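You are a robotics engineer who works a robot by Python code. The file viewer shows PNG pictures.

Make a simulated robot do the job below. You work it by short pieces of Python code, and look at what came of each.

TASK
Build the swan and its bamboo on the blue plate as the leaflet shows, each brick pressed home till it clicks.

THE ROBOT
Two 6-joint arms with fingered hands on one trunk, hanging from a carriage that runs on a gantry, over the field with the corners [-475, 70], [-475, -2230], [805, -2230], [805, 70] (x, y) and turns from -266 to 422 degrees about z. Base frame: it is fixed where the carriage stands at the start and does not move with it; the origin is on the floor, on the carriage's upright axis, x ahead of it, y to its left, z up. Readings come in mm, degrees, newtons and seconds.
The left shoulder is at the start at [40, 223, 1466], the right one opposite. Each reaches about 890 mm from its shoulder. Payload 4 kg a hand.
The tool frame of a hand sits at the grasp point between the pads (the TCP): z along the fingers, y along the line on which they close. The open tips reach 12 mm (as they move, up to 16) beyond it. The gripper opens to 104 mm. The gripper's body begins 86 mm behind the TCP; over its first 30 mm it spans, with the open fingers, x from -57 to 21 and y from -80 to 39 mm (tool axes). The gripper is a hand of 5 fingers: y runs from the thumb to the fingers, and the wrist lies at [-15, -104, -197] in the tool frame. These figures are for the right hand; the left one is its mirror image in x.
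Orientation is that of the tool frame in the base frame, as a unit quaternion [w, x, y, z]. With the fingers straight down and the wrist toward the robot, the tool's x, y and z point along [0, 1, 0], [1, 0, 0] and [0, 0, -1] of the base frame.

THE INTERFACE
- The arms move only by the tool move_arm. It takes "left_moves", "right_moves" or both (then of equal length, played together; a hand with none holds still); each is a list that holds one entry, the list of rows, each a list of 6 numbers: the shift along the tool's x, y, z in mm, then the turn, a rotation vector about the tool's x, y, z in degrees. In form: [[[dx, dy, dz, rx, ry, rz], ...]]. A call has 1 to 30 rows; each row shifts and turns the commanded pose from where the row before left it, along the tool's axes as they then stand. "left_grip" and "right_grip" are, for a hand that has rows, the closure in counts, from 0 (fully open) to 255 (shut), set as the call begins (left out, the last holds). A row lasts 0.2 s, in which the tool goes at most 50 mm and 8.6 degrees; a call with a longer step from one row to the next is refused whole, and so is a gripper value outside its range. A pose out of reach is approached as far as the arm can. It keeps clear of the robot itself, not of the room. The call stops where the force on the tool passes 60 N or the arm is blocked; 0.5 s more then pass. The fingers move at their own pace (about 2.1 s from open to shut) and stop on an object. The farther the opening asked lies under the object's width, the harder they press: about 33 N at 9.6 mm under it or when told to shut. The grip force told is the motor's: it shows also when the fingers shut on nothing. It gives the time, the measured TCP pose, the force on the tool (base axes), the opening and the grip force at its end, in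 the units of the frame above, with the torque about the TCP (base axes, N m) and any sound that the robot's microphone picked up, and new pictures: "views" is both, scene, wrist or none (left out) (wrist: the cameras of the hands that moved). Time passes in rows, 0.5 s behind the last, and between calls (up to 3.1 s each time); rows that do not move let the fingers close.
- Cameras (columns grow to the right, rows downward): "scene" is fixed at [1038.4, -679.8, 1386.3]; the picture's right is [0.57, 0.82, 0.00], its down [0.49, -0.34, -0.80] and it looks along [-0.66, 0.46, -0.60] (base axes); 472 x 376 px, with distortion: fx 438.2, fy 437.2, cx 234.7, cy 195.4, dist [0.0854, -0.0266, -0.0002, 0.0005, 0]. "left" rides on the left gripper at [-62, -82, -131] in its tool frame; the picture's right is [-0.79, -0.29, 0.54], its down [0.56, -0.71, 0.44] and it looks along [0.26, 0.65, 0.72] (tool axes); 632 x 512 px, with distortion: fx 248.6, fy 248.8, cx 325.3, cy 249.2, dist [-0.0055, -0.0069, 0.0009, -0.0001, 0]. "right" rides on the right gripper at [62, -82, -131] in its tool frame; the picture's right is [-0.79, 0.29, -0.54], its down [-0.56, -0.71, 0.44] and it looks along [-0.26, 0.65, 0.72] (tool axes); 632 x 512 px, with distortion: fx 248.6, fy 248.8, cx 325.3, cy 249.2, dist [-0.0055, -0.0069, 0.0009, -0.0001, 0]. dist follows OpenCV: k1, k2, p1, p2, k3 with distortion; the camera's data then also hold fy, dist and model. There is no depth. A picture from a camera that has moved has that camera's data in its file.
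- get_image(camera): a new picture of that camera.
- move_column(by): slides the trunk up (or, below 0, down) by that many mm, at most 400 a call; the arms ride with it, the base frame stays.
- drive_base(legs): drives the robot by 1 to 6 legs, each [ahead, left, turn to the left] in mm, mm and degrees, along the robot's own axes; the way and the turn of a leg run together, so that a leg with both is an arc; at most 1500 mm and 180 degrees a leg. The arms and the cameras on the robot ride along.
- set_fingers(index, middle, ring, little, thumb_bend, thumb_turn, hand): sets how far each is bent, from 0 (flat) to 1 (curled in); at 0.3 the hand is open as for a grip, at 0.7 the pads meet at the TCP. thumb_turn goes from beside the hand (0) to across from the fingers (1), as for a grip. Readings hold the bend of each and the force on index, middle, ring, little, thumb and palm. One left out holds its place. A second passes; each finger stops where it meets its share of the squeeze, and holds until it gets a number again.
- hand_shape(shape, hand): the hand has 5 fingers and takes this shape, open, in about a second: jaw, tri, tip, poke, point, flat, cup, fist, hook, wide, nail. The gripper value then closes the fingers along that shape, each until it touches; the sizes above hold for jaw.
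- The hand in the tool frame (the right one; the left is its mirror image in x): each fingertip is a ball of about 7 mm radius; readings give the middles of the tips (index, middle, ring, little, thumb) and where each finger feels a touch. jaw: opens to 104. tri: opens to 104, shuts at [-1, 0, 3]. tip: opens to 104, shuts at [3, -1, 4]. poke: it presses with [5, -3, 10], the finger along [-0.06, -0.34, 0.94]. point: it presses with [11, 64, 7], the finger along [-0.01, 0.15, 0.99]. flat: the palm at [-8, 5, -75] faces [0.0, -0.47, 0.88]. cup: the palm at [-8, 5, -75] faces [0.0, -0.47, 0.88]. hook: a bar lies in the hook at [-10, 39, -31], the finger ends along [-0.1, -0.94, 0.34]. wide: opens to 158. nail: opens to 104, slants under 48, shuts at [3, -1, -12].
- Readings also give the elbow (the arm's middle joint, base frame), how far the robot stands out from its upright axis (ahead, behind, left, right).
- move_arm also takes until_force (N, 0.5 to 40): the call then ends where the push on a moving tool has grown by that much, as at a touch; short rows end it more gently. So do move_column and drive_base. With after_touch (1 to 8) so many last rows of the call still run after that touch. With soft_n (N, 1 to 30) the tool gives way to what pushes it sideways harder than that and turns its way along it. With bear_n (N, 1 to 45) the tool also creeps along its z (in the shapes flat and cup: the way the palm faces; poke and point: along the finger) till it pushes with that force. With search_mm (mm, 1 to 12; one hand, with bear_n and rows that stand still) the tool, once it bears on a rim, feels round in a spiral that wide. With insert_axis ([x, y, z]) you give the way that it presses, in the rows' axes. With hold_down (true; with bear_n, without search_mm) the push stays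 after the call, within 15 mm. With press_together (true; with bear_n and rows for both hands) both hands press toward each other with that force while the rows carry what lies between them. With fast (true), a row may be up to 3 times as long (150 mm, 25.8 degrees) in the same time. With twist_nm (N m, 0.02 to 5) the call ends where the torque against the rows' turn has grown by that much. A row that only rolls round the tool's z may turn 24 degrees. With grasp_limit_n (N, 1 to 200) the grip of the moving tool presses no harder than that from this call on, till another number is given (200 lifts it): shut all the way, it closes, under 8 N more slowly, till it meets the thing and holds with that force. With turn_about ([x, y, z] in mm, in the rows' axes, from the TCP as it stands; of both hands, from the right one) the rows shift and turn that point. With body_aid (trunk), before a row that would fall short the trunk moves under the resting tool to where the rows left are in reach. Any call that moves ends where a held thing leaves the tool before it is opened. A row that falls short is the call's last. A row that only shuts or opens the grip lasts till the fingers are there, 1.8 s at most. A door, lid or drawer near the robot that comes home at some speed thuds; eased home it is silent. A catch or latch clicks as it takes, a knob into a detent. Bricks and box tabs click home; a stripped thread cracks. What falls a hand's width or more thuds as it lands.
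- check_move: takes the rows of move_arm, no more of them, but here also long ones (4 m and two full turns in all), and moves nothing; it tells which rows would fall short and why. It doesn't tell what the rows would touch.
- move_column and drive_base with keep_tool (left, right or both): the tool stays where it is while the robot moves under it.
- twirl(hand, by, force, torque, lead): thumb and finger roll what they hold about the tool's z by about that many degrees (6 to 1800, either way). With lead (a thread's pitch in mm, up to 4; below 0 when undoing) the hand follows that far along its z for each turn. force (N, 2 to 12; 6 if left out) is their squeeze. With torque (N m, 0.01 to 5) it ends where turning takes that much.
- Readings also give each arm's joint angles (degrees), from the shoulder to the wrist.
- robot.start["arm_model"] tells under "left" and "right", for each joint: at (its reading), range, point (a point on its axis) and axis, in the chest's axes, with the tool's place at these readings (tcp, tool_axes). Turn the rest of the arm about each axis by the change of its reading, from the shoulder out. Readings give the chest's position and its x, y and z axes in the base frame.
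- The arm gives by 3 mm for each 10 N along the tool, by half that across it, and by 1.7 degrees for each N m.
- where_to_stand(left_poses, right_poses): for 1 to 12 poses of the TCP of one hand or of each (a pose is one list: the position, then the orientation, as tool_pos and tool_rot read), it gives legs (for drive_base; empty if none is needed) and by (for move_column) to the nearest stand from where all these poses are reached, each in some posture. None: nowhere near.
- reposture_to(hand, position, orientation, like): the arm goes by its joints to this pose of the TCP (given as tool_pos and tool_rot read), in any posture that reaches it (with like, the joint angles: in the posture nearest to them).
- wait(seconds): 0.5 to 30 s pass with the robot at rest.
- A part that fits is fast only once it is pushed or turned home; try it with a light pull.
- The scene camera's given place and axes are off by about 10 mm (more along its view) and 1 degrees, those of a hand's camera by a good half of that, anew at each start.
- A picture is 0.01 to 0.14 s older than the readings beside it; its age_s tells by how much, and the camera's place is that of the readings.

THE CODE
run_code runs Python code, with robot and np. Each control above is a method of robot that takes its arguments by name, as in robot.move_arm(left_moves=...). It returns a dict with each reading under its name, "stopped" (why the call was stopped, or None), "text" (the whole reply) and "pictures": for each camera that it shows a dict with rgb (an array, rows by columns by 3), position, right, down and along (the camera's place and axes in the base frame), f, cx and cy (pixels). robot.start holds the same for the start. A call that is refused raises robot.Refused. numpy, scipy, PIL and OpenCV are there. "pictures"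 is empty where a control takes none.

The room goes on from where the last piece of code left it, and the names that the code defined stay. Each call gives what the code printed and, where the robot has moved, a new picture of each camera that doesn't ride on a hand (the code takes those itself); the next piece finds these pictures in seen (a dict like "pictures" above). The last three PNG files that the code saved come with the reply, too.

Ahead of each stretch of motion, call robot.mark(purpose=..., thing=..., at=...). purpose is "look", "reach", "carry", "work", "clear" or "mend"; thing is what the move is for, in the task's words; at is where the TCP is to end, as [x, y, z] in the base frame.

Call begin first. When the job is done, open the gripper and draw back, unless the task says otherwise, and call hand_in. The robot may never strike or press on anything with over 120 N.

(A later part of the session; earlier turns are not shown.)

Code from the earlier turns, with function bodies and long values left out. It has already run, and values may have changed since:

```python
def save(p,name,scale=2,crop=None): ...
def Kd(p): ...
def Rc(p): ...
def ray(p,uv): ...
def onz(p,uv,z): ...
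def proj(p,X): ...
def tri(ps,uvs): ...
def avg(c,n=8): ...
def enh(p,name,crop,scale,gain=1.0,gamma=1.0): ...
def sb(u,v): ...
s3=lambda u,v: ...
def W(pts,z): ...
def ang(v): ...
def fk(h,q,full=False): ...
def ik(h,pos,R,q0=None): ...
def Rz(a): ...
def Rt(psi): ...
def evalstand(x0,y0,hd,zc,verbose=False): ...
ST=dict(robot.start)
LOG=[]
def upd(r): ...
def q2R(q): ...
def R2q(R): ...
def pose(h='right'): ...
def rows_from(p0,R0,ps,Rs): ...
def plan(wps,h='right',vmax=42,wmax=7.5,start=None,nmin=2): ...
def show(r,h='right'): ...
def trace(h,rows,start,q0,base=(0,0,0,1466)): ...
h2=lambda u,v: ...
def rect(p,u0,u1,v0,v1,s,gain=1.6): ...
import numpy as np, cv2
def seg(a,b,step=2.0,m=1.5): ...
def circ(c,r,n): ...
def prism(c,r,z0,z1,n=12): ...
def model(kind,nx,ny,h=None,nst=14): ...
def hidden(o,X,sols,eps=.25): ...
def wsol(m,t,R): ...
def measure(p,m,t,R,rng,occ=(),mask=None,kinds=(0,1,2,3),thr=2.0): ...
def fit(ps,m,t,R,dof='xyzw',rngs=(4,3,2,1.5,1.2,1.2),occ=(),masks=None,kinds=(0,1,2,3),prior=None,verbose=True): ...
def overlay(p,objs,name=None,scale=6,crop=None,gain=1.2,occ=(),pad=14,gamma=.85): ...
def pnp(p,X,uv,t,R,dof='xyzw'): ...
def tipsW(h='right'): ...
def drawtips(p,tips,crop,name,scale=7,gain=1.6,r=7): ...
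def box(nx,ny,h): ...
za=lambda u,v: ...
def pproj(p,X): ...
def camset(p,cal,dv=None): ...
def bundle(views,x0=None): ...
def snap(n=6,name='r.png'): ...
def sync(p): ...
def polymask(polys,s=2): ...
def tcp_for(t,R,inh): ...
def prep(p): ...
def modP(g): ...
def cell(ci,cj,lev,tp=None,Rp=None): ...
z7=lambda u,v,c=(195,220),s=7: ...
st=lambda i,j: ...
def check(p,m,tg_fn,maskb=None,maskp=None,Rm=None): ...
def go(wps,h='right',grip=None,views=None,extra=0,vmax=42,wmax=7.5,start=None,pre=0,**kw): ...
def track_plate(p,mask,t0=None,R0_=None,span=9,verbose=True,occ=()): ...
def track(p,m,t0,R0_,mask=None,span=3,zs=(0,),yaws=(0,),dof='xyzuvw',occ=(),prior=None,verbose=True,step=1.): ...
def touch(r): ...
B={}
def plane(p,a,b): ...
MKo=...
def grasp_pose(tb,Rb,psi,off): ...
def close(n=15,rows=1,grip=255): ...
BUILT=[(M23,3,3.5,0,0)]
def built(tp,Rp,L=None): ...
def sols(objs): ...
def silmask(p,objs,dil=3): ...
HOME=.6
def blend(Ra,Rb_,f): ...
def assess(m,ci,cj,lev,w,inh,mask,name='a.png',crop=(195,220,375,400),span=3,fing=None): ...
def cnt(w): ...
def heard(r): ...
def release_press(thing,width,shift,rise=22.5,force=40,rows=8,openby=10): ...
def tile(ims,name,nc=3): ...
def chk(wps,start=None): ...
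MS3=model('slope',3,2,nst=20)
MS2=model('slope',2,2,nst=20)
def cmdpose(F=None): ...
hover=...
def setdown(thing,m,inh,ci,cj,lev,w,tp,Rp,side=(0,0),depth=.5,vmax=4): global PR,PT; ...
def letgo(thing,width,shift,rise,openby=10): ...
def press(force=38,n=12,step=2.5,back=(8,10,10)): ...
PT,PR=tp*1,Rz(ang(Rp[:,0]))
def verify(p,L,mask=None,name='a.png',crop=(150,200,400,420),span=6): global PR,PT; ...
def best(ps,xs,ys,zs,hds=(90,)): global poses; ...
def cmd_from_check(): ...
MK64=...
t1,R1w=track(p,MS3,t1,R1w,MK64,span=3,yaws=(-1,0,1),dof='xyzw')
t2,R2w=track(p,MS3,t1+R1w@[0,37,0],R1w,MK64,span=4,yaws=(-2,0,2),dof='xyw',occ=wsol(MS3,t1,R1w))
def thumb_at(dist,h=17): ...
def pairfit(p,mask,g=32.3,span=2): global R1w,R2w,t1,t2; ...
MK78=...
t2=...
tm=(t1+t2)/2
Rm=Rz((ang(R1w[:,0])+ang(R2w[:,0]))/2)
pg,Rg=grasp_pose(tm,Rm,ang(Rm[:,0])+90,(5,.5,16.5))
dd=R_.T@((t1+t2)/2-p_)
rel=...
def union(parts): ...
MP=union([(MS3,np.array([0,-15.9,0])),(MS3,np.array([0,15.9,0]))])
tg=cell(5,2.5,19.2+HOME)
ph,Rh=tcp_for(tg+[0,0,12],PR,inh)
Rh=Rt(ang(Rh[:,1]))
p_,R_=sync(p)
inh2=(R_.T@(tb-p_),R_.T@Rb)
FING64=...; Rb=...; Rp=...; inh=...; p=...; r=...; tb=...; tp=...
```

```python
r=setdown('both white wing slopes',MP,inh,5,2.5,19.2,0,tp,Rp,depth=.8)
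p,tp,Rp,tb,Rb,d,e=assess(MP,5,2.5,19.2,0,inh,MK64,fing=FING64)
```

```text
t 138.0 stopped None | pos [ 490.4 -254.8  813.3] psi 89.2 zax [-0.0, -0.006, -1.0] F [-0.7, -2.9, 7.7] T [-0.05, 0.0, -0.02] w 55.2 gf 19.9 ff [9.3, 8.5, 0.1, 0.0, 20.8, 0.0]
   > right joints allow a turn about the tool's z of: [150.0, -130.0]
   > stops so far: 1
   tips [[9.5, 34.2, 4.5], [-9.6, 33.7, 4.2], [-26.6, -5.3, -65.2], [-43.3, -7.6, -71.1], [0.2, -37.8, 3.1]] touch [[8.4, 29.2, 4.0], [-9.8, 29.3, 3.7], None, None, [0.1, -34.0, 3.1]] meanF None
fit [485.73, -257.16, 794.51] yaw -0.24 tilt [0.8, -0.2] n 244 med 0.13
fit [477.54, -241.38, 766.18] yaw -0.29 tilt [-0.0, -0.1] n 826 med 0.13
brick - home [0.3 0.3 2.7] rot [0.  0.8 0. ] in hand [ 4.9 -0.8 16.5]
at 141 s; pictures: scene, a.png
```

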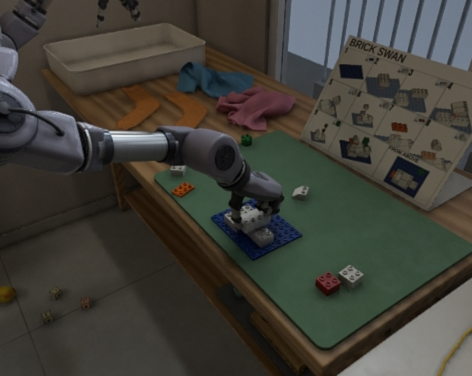

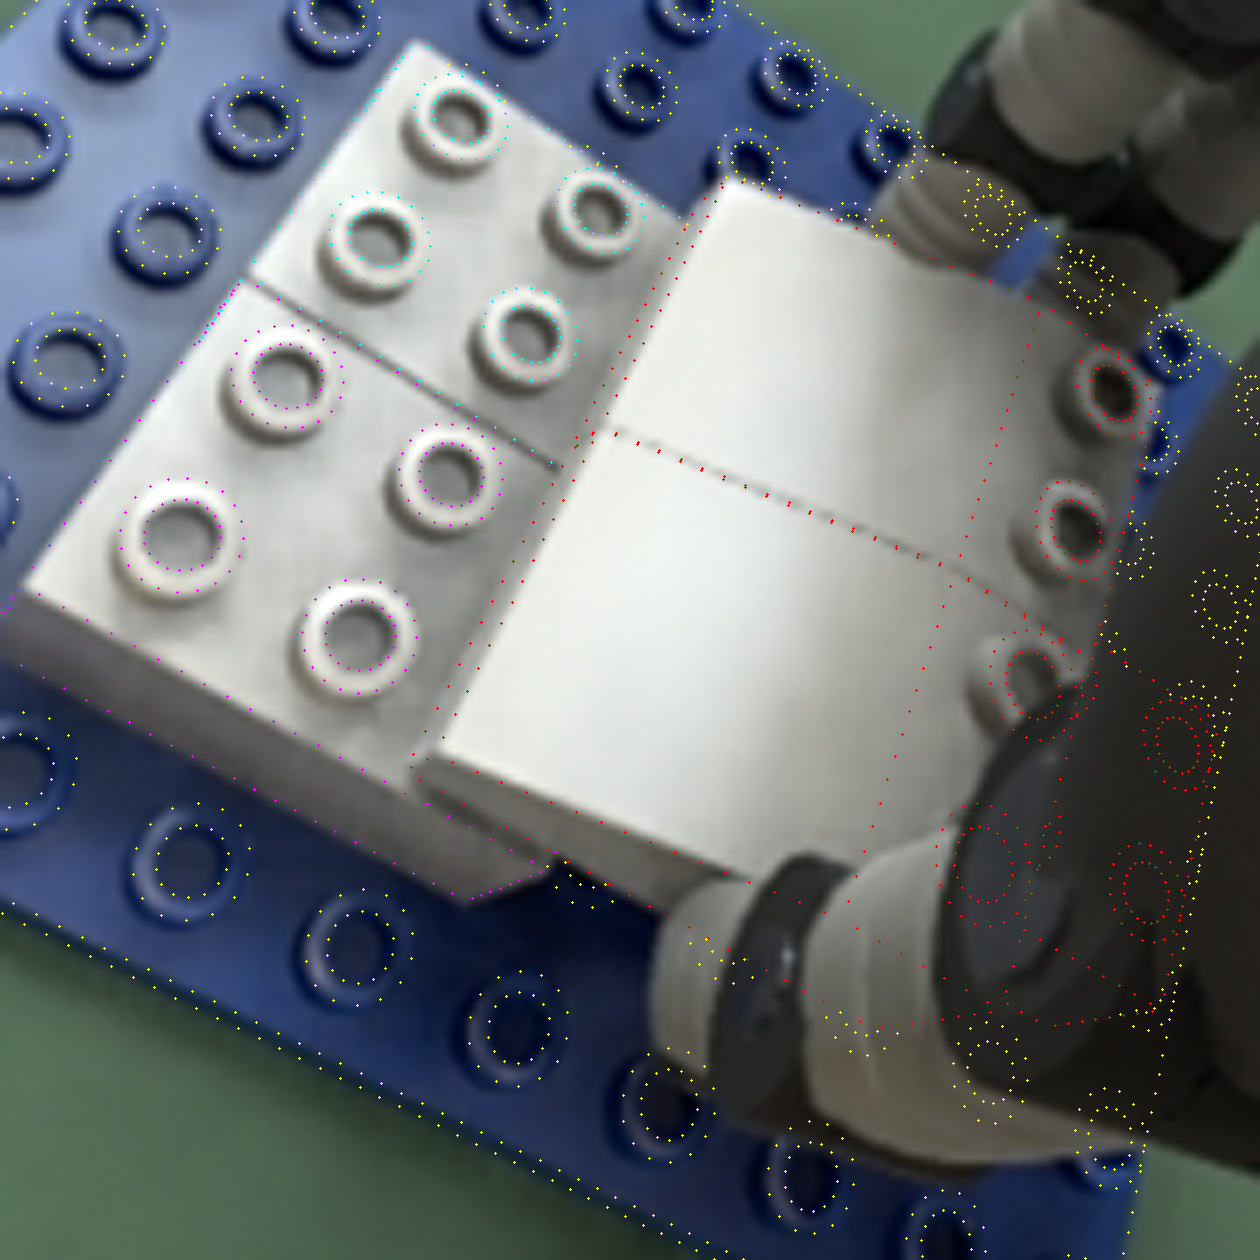

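```python
PT,PR=tp*1,Rz(ang(Rp[:,0])); p_,R_=sync(p)
robot.mark(purpose='work',thing='both white wing slopes',at=list(map(float,p_-[0,0,3])))
r=upd(robot.move_arm(right_moves=[[[0]*6]*2+[[0,0,2.2,0,-.3,0]]*5+[[0]*6]*2],right_grip=255,grasp_limit_n=200)); show(r); touch(r)
p,tp,Rp,tb,Rb,d,e=assess(MP,5,2.5,19.2,0,inh,MK64,fing=FING64)
```

```text
t 143.8 stopped None | pos [ 490.4 -253.8  809.6] psi 89.42 zax [0.026, -0.012, -1.0] F [-2.2, -5.9, 25.9] T [-0.16, 0.06, -0.09] w 46.6 gf 32.6 ff [16.5, 16.9, 0.0, 0.1, 39.5, 0.0]
   > right joints allow a turn about the tool's z of: [160.0, -140.0]
   > stops so far: 1
   tips [[8.0, 30.4, 4.2], [-9.4, 30.8, 3.7], [-26.6, -5.3, -65.2], [-43.3, -7.6, -71.1], [-1.3, -39.5, 3.2]] touch [[7.0, 26.8, 3.8], [-10.0, 27.4, 3.5], None, None, [-0.6, -36.4, 2.9]] meanF [-1.97, -5.18, 26.56]
fit [486.8, -256.64, 794.72] yaw 0.48 tilt [4.4, -0.6] n 205 med 0.12
fit [478.44, -241.18, 768.28] yaw -0.23 tilt [0.0, -0.1] n 830 med 0.13
brick - home [0.4 0.6 0.8] rot [0.5 4.4 0.7] in hand [ 5.4 -2.4 14.3]
at 147 s; pictures: scene, a.png
```

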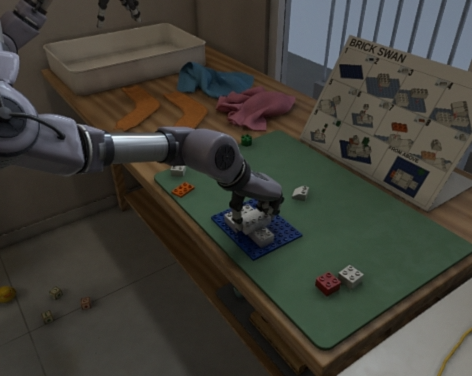

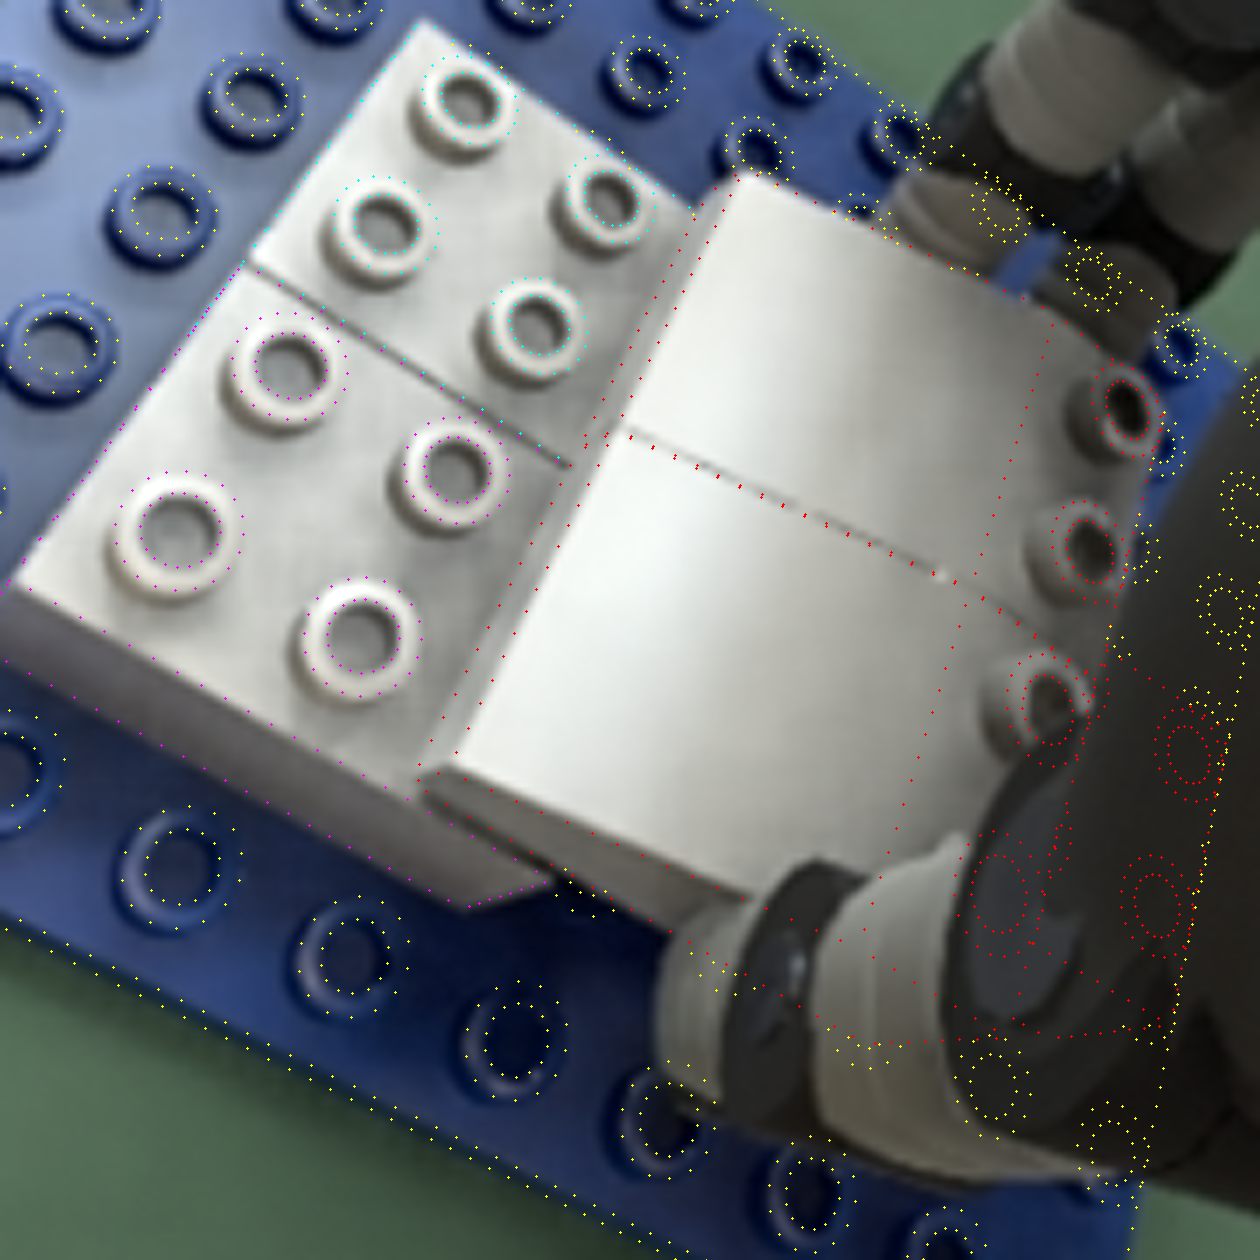

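```python
PT,PR=tp*1,Rz(ang(Rp[:,0]))
robot.mark(purpose='work',thing='near white wing slope',at=list(map(float,cell(4.5,1.6,19.2+22))))
r=upd(robot.move_arm(right_moves=[[[0,0,-5,0,.7,0],[0,0,-5,0,.8,0],[0]*6,[0,0,-4,0,0,0],[3,0,-12,0,0,0],[6,0,-12,0,0,0],[5,0,-4,0,0,0]]],right_grip=cnt(78))); show(r)
p=snap(name=None); p_,R_=sync(p)
BUILT+= [(MS3,5,1.5,19.2,0),(MS3,5,3.5,19.2,0)]
MKx=MK78|FING64
tp,Rp=verify(p,[3,4],MKx)
r=upd(robot.hand_shape(shape='poke',hand='right')); show(r); touch(r)
p=snap()
```

```text
t 149.5 stopped None | pos [ 474.6 -254.7  841.9] psi 89.31 zax [0.002, -0.014, -1.0] F [0.1, -0.1, 0.5] T [0.02, -0.01, 0.02] w 76.7 gf 0.1 ff [0.0, 0.0, 0.0, 0.1, 0.0, 0.1]
   > right joints allow a turn about the tool's z of: [130.0, -120.0]
   > stops so far: 1
fit [479.45, -241.9, 766.88] yaw -0.42 tilt [0.0, -0.2] n 923 med 0.13
3 brick - home [ 0.2 -0.1  1. ] rot [-1.8  5.3 -0.1]
4 brick - home [0.  0.3 1.5] rot [1.5 4.3 1.2]
t 151.1 stopped None | pos [ 474.8 -255.   841.8] psi 89.31 zax [0.002, -0.014, -1.0] F [0.0, -0.2, -0.2] T [-0.01, 0.0, -0.01] w 0.3 gf 0.0 ff [0.0, 0.0, 0.1, 0.0, 0.1, 0.1]
   > stops so far: 1
   tips [[5.7, -7.4, 0.3], [-9.4, -2.9, -45.7], [-26.8, -6.9, -48.2], [-42.0, -8.1, -55.9], [15.7, 2.7, -35.3]] touch None meanF None
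at 151 s; pictures: scene, a.png, r.png
```

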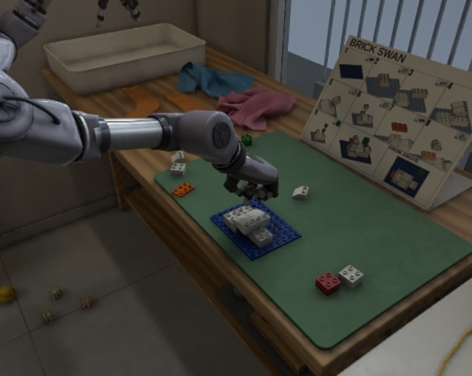

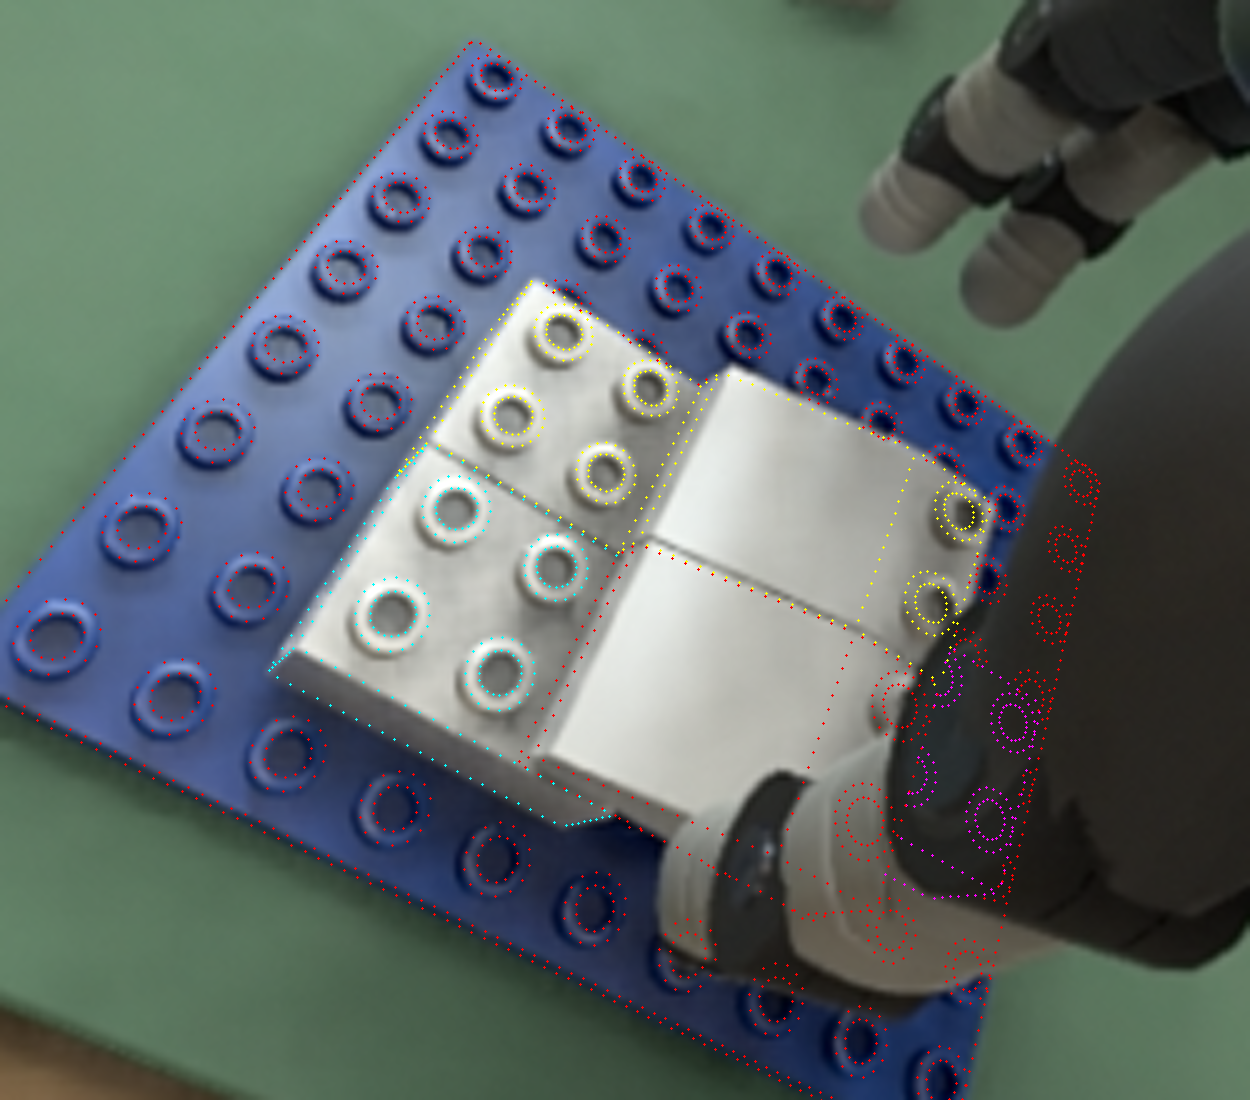

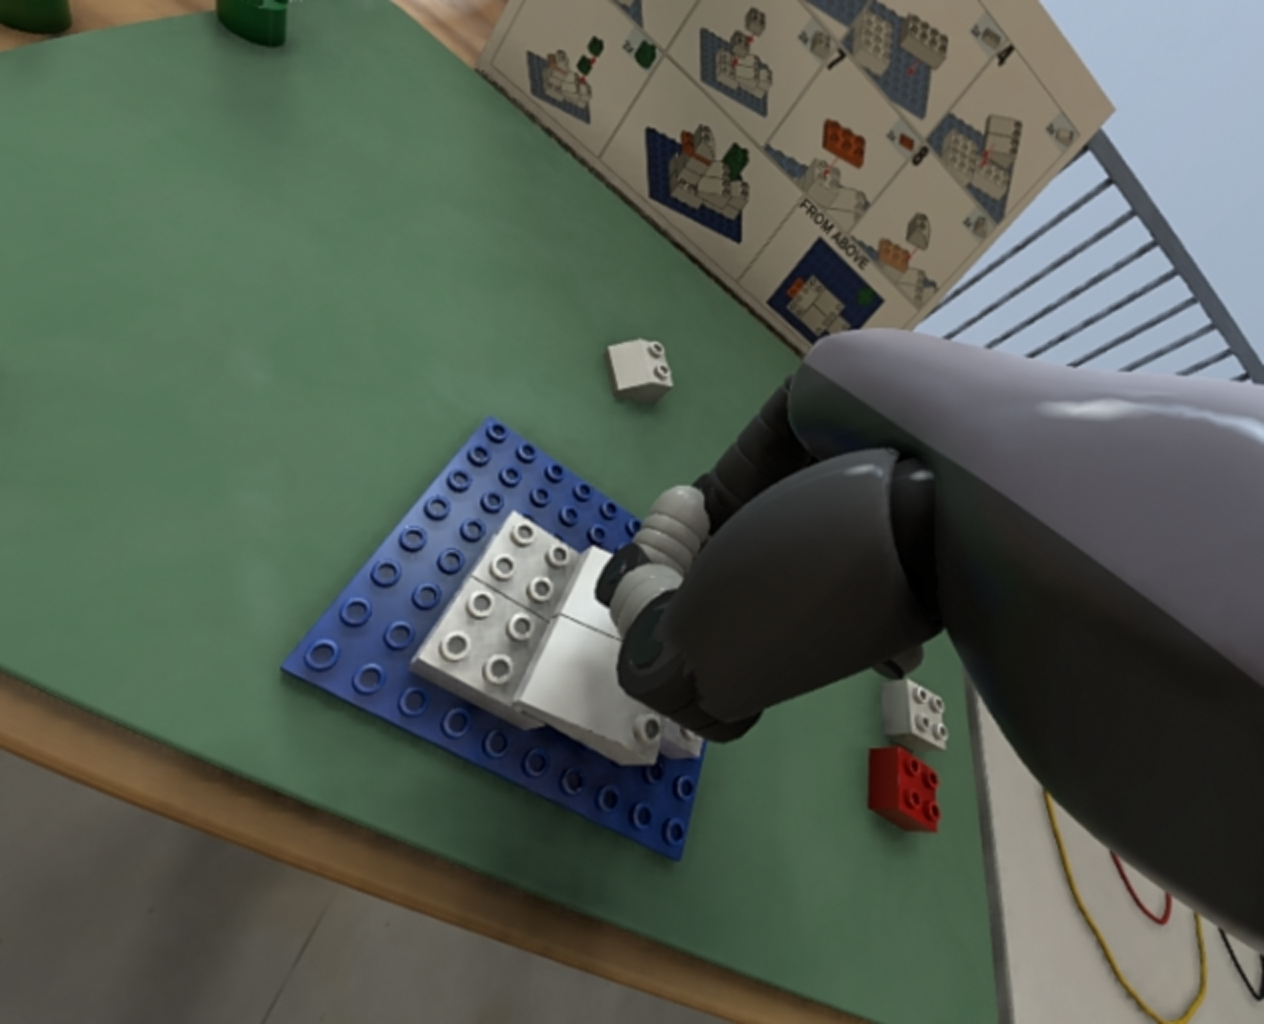

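```python
p_,R_=sync(p); TIP=np.array([5.7,-7.4,.3]); Rg=Rt(90+ang(PR[:,0]))
def poke_pose(x,y,z): return PT+PR@[x,y,5.9+HOME+z]-Rg@TIP
a=poke_pose(-4.6,-30,19.2+14+7.5+5)
r=go([(a,Rg)],vmax=12)
r=press(30,n=10,back=(7,7))
if heard(r):
    a=poke_pose(-4.6,-2,19.2+14+7.5+5)
    robot.mark(purpose='work',thing='far white wing slope',at=list(map(float,a-[0,0,7])))
    p=snap(2,name=None); sync(p)
    r=go([(a,Rg)],vmax=14)
    r=press(30,n=10,back=(8,12,12))
p=snap(name=None); p_,R_=sync(p)
MKp=polymask([[(592,590),(605,550),(640,530),(650,490),(690,470),(790,370),(830,325),(1264,370),(1264,960),(950,690),(760,745),(700,745),(615,690),(612,625)]])
tp,Rp=verify(p,[3,4],MKp)
```

```text
t 152.0 stopped None | pos [ 479.3 -265.3  820.8] psi 89.43 zax [-0.0, -0.002, -1.0] F [0.4, -0.4, -0.4] T [0.03, 0.0, 0.01] w 0.3 gf 0.0 ff [0.0, 0.0, 0.0, 0.0, 0.0, 0.0]
   > right joints allow a turn about the tool's z of: [140.0, -130.0]
   > stops so far: 1
t 155.5 stopped None | pos [ 476.3 -259.6  823.5] psi 89.43 zax [-0.0, -0.002, -1.0] F [-0.3, 0.0, 0.3] T [0.02, 0.01, 0.06] w 0.3 gf 0.1 ff [0.0, 0.0, 0.0, 0.0, 0.1, 0.0]
   > right joints allow a turn about the tool's z of: [140.0, -130.0]
   > a touch in row 10; it went on from row 11
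   > heard: click
   > stops so far: 1
   tips [[8.0, 28.9, 8.5], [-10.6, -3.8, -47.0], [-26.3, -6.7, -54.2], [-42.2, -9.9, -62.6], [6.2, -2.6, -40.6]] touch None meanF None
t 156.4 stopped None | pos [ 480.1 -236.5  821. ] psi 89.43 zax [-0.0, -0.002, -1.0] F [0.0, -0.2, -0.6] T [-0.01, 0.02, -0.02] w 0.3 gf 0.0 ff [0.0, 0.1, 0.0, 0.1, 0.0, 0.0]
   > right joints allow a turn about the tool's z of: [150.0, -130.0]
   > stops so far: 1
t 159.8 stopped None | pos [ 477.4 -230.2  846.7] psi 89.77 zax [0.002, 0.016, -1.0] F [0.4, -0.2, -0.1] T [0.01, -0.01, 0.02] w 0.3 gf 0.1 ff [0.1, 0.1, 0.0, 0.0, 0.1, 0.1]
   > right joints allow a turn about the tool's z of: [140.0, -120.0]
   > a touch in row 9; it went on from row 11
   > stops so far: 1
   tips [[5.9, 2.9, 3.4], [-10.6, -3.8, -47.0], [-26.3, -6.7, -54.2], [-42.2, -9.9, -62.6], [5.4, -4.1, -41.2]] touch None meanF None
fit [479.26, -235.79, 770.89] yaw -2.24 tilt [-1.0, 1.1] n 474 med 0.27
3 brick - home [-2.4 -0.7  3.6] rot [-2.  -0.8 -2.5]
4 brick - home [  4.2  11.7 -13.6] rot [ 14.5 -12.3   1.2]
at 160 s; pictures: scene, a.png
```

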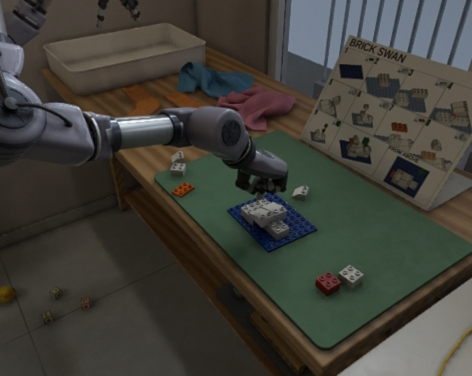

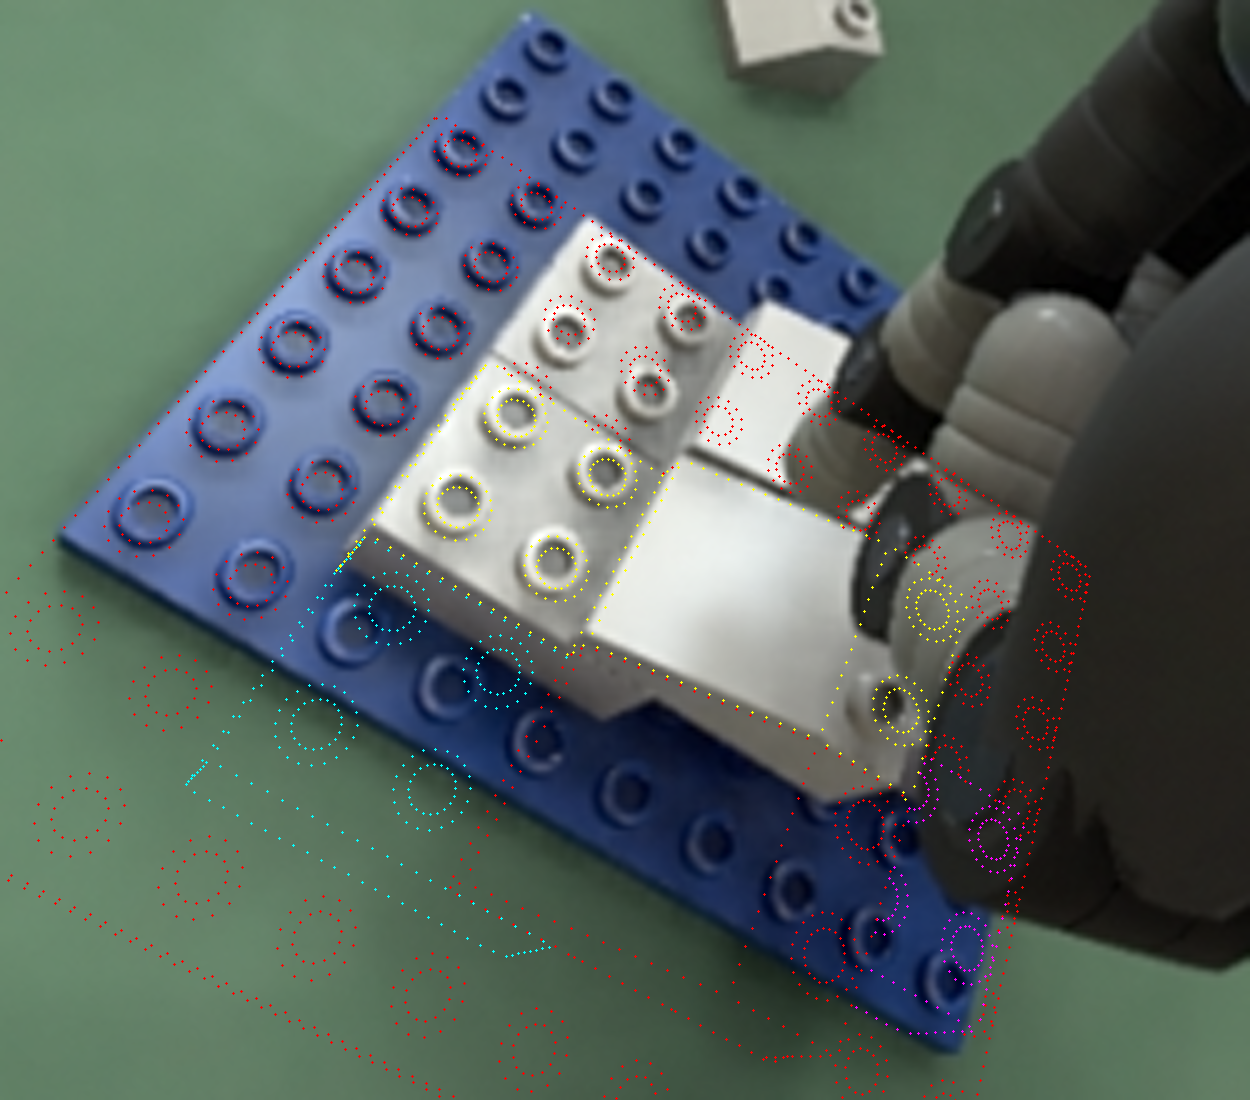

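```python
z5=lambda u,v:[150+(u+.5)/5-.5,200+(v+.5)/5-.5]
t,R=pnp(p,[st(0,0),st(1,0),st(0,1),st(0,7),st(9,0),st(4,0),st(1,7)],[z5(*x) for x in [(152,512),(255,572),(230,425),(547,45),(948,975),(540,738),(613,97)]],(479,-205,767),np.eye(3))
PT,PR=t,R; print(t,ang(R[:,0]))
MKp=polymask([[(610,580),(640,530),(650,490),(690,440),(790,350),(830,325),(1264,370),(1264,960),(950,690),(790,790),(700,770),(660,740),(640,630)]])
tp,Rp=verify(p,[0,1,3,4],MKp,span=2)
print(p_); r=robot.check_move(right_moves=[[[0]*6]]); print(r['text'])
S4=avg('scene',8); enh(S4,'b.png',(215,170,325,260),10,1.5)
```

```text
[ 479.8 -200.   765. ] -1.9786721252252155
fit [480.0, -200.28, 766.66] yaw -2.35 tilt [0.1, -0.2] n 868 med 0.13
0 brick - home [ 0.5  1.  -1.1] rot [ 0.5 -1.2  0. ]
1 brick - home [ 0.5  0.  -0.7] rot [-0.5 -0.9 -0.2]
3 brick - home [ 0.1  0.1 -0.5] rot [-0.3  0.4 -0.2]
4 brick - home [-27.2 -88.7 125.2] rot [ 37.5 -14.    7.4]
[ 477.3 -232.   844.2]
every row is in reach
right fingertips at the last pose, as now bent (base frame): [[471.0, -228.0, 842.0], [487.0, -235.0, 893.0], [503.0, -238.0, 901.0], [519.0, -242.0, 908.0], [471.0, -235.0, 887.0]]
at 160 s; pictures: scene, a.png, b.png
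```

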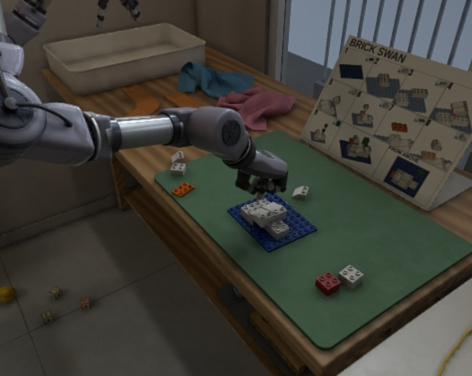

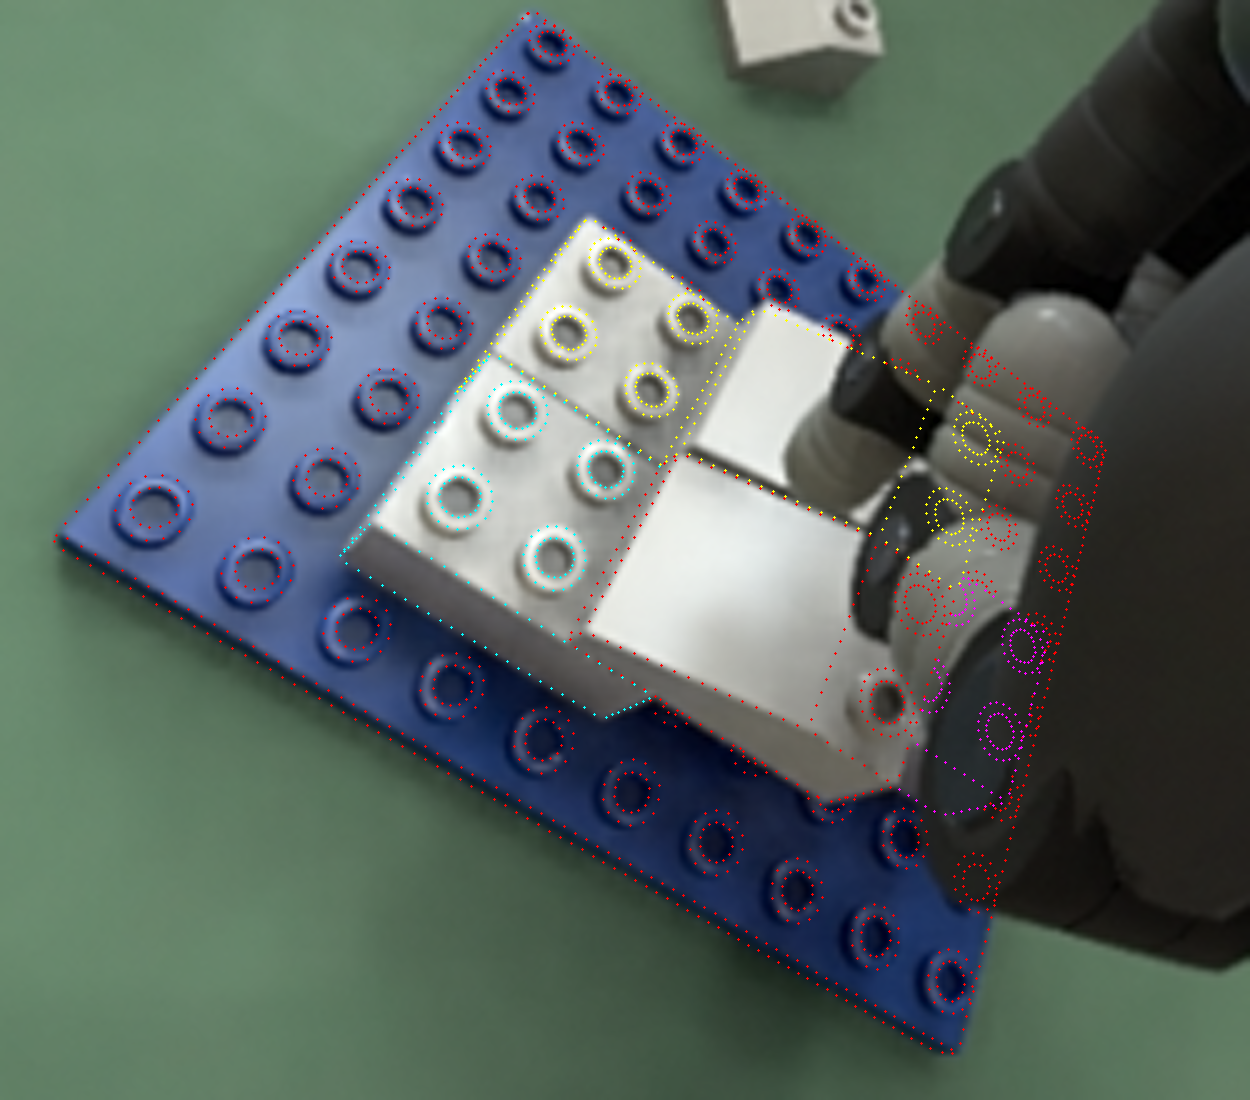

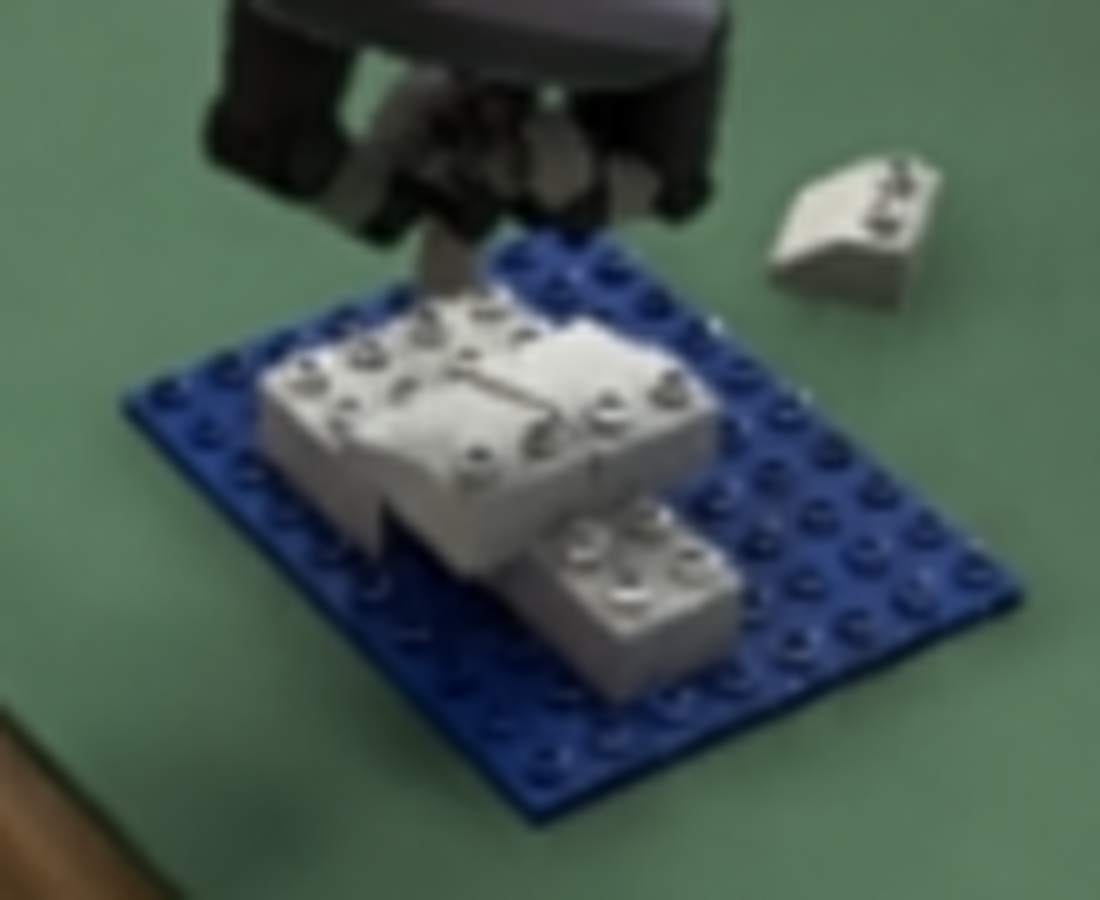

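```python
for L in LOG[-5:]: print(L['t'],L['right_fingertips'][0],L['right_bend'])
Rg=Rt(90+ang(PR[:,0])); NAIL=np.array([0,-35.5,13.3])
def thumb_pose(x,y,z,Rg,NAIL=NAIL): return PT+PR@[x,y,5.9+HOME+z]-Rg@NAIL
a=thumb_pose(-16+9,-2,19.2+14+5,Rg); print(a)
robot.mark(purpose='work',thing='far white wing slope',at=list(map(float,a-[0,0,7])))
r=upd(robot.hand_shape(shape='tri',hand='right')); sync(p)
r=go([(a+[0,-8,17],Rg),(a,Rg)],vmax=16,grip=cnt(55),extra=2); touch(r)
p=snap(name=None); p_,R_=sync(p)
MK55=MKo|FING64
tp,Rp=verify(p,[3,4],MK55,span=3,crop=(120,220,380,480))
print('nail on plate',PR.T@(p_+R_@NAIL-PT)-[0,0,5.9+HOME+19.2])
```

```text
151.1 [5.7, -7.4, 0.3] [0.73, 0.91, 0.91, 0.92, 1.0, 0.87]
152.0 [3.6, -15.4, -3.7] [0.76, 0.93, 0.95, 0.96, 1.0, 0.87]
155.5 [8.0, 28.9, 8.5] [0.48, 0.93, 0.95, 0.96, 1.0, 1.0]
156.4 [5.1, -1.6, 2.7] [0.71, 0.93, 0.95, 0.96, 1.0, 1.0]
159.8 [5.9, 2.9, 3.4] [0.7, 0.93, 0.95, 0.96, 1.0, 1.0]
[ 474.4 -166.5  824.7]
t 162.7 stopped None | pos [ 473.9 -164.4  826.8] psi 87.71 zax [-0.002, 0.004, -1.0] F [-0.2, -0.3, 0.0] T [-0.02, 0.02, 0.02] w 54.8 gf 0.1 ff [0.1, 0.0, 0.1, 0.0, 0.0, 0.0]
   > right joints allow a turn about the tool's z of: [180.0, -120.0]
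   > stops so far: 1
   tips [[8.9, 35.0, 4.1], [-11.4, 34.3, 3.7], [-26.3, -6.7, -54.2], [-42.2, -9.9, -62.6], [-0.5, -35.3, 3.1]] touch None meanF [-0.16, 0.34, 0.01]
fit [481.4, -199.52, 767.32] yaw -2.41 tilt [0.2, 0.0] n 1009 med 0.21
3 brick - home [ 0.4 -0.3 -0.5] rot [-0.4 -1.  -0.3]
4 brick - home [0.1 0.2 0.9] rot [-0.2  5.   0.1]
nail on plate [-7.6 -1.8 19.5]
at 163 s; pictures: scene, a.png
```

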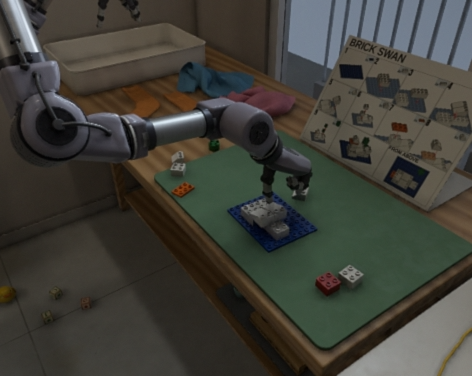

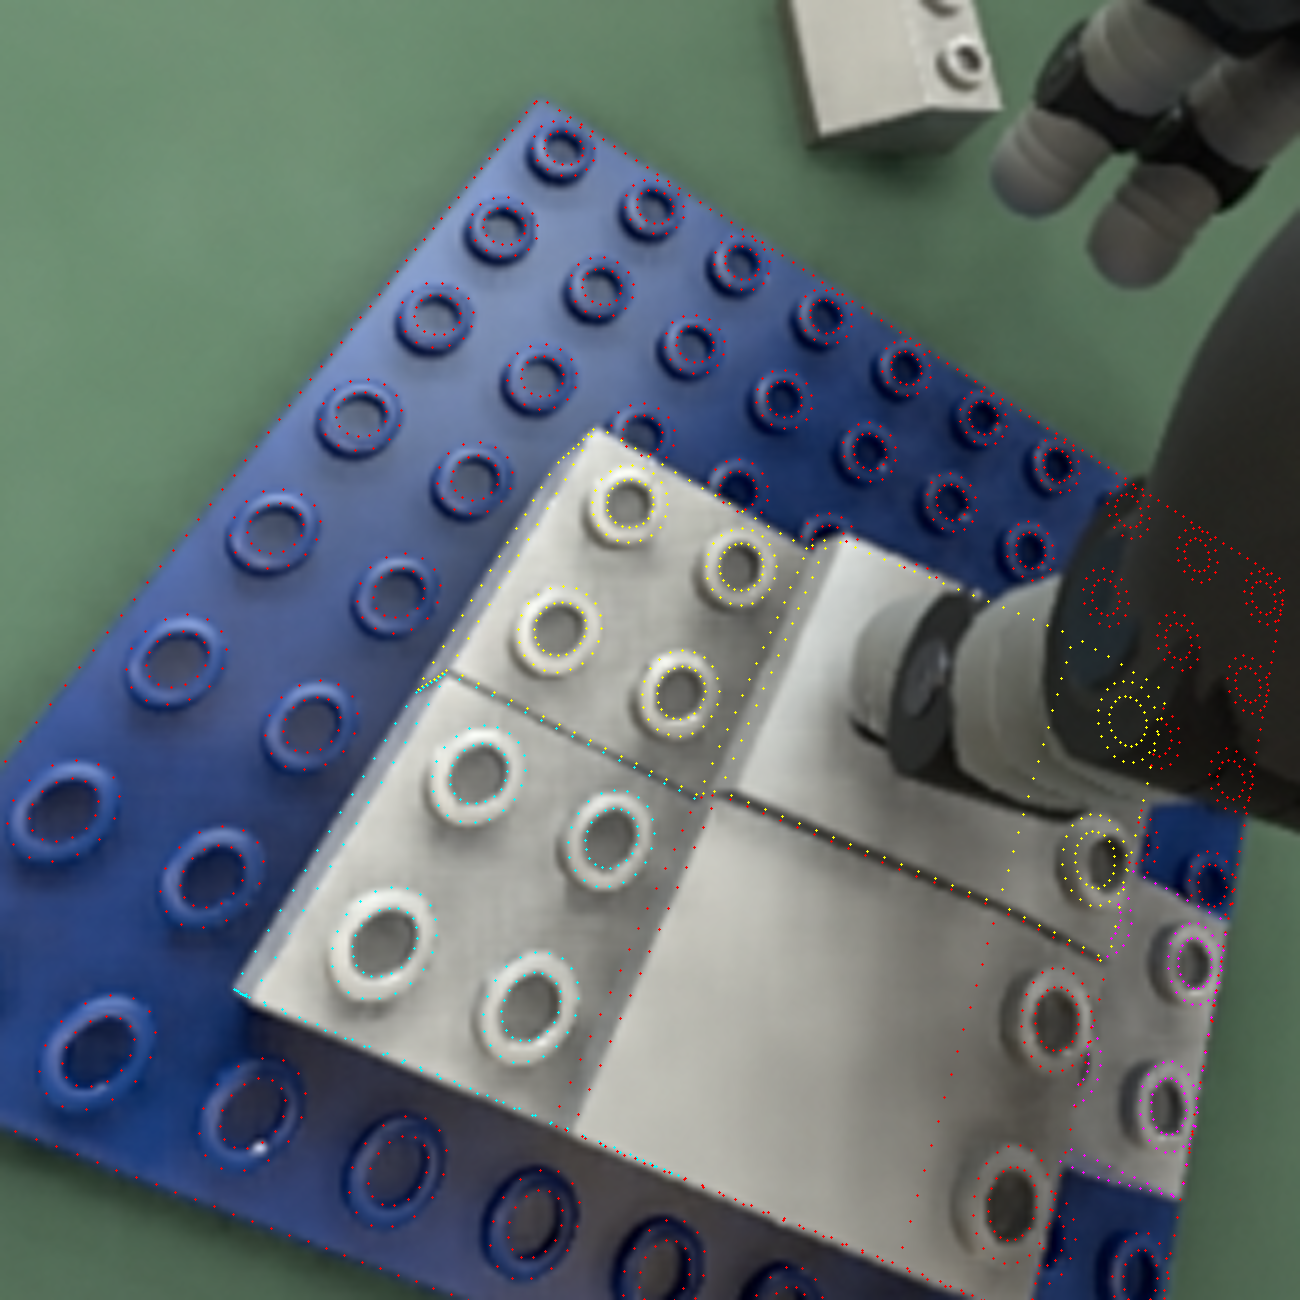

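```python
def press(force=38,n=12,step=2.5,back=(8,10,10),dy=-.3,dx=0):
    rows=[[dx,dy,step,0,0,0]]*n+[[0,0,-b,0,0,0] for b in back]
    r=upd(robot.move_arm(right_moves=[rows],until_force=force,after_touch=len(back))); show(r); touch(r); return r
r=press(30,n=10,back=(8,10,8))
p=snap(name=None); p_,R_=sync(p)
tp,Rp=verify(p,[3,4],MK55,span=7,crop=(120,220,380,480))
tc,Rc_=track(p,MS2,*B['sC'],MK55,span=3,yaws=(-2,0,2),dof='xyzw'); B['sC']=(tc,Rc_)
```

```text
t 166.1 stopped None | pos [ 473.1 -163.4  835.3] psi 87.48 zax [0.002, -0.018, -1.0] F [0.3, 0.1, 0.4] T [-0.02, -0.04, 0.0] w 54.7 gf 0.2 ff [0.1, 0.0, 0.1, 0.0, 0.0, 0.1]
   > right joints allow a turn about the tool's z of: [180.0, -130.0]
   > a touch in row 11; it went on from row 12
   > heard: click
   > stops so far: 1
   tips [[8.9, 35.0, 4.1], [-11.4, 34.3, 3.7], [-26.3, -6.7, -54.2], [-42.2, -9.9, -62.6], [-0.5, -35.3, 3.1]] touch None meanF None
fit [481.22, -198.96, 766.88] yaw -2.44 tilt [0.2, 0.1] n 1033 med 0.21
3 brick - home [ 0.3 -0.7 -0.5] rot [-1.9 -0.4 -0.7]
4 brick - home [ 0.8  0.5 -0.9] rot [ 1.3 -1.7 -0.1]
fit [449.88, -87.18, 767.04] yaw 35.23 tilt [0.0, 0.0] n 179 med 0.13
at 166 s; pictures: scene, a.png
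```

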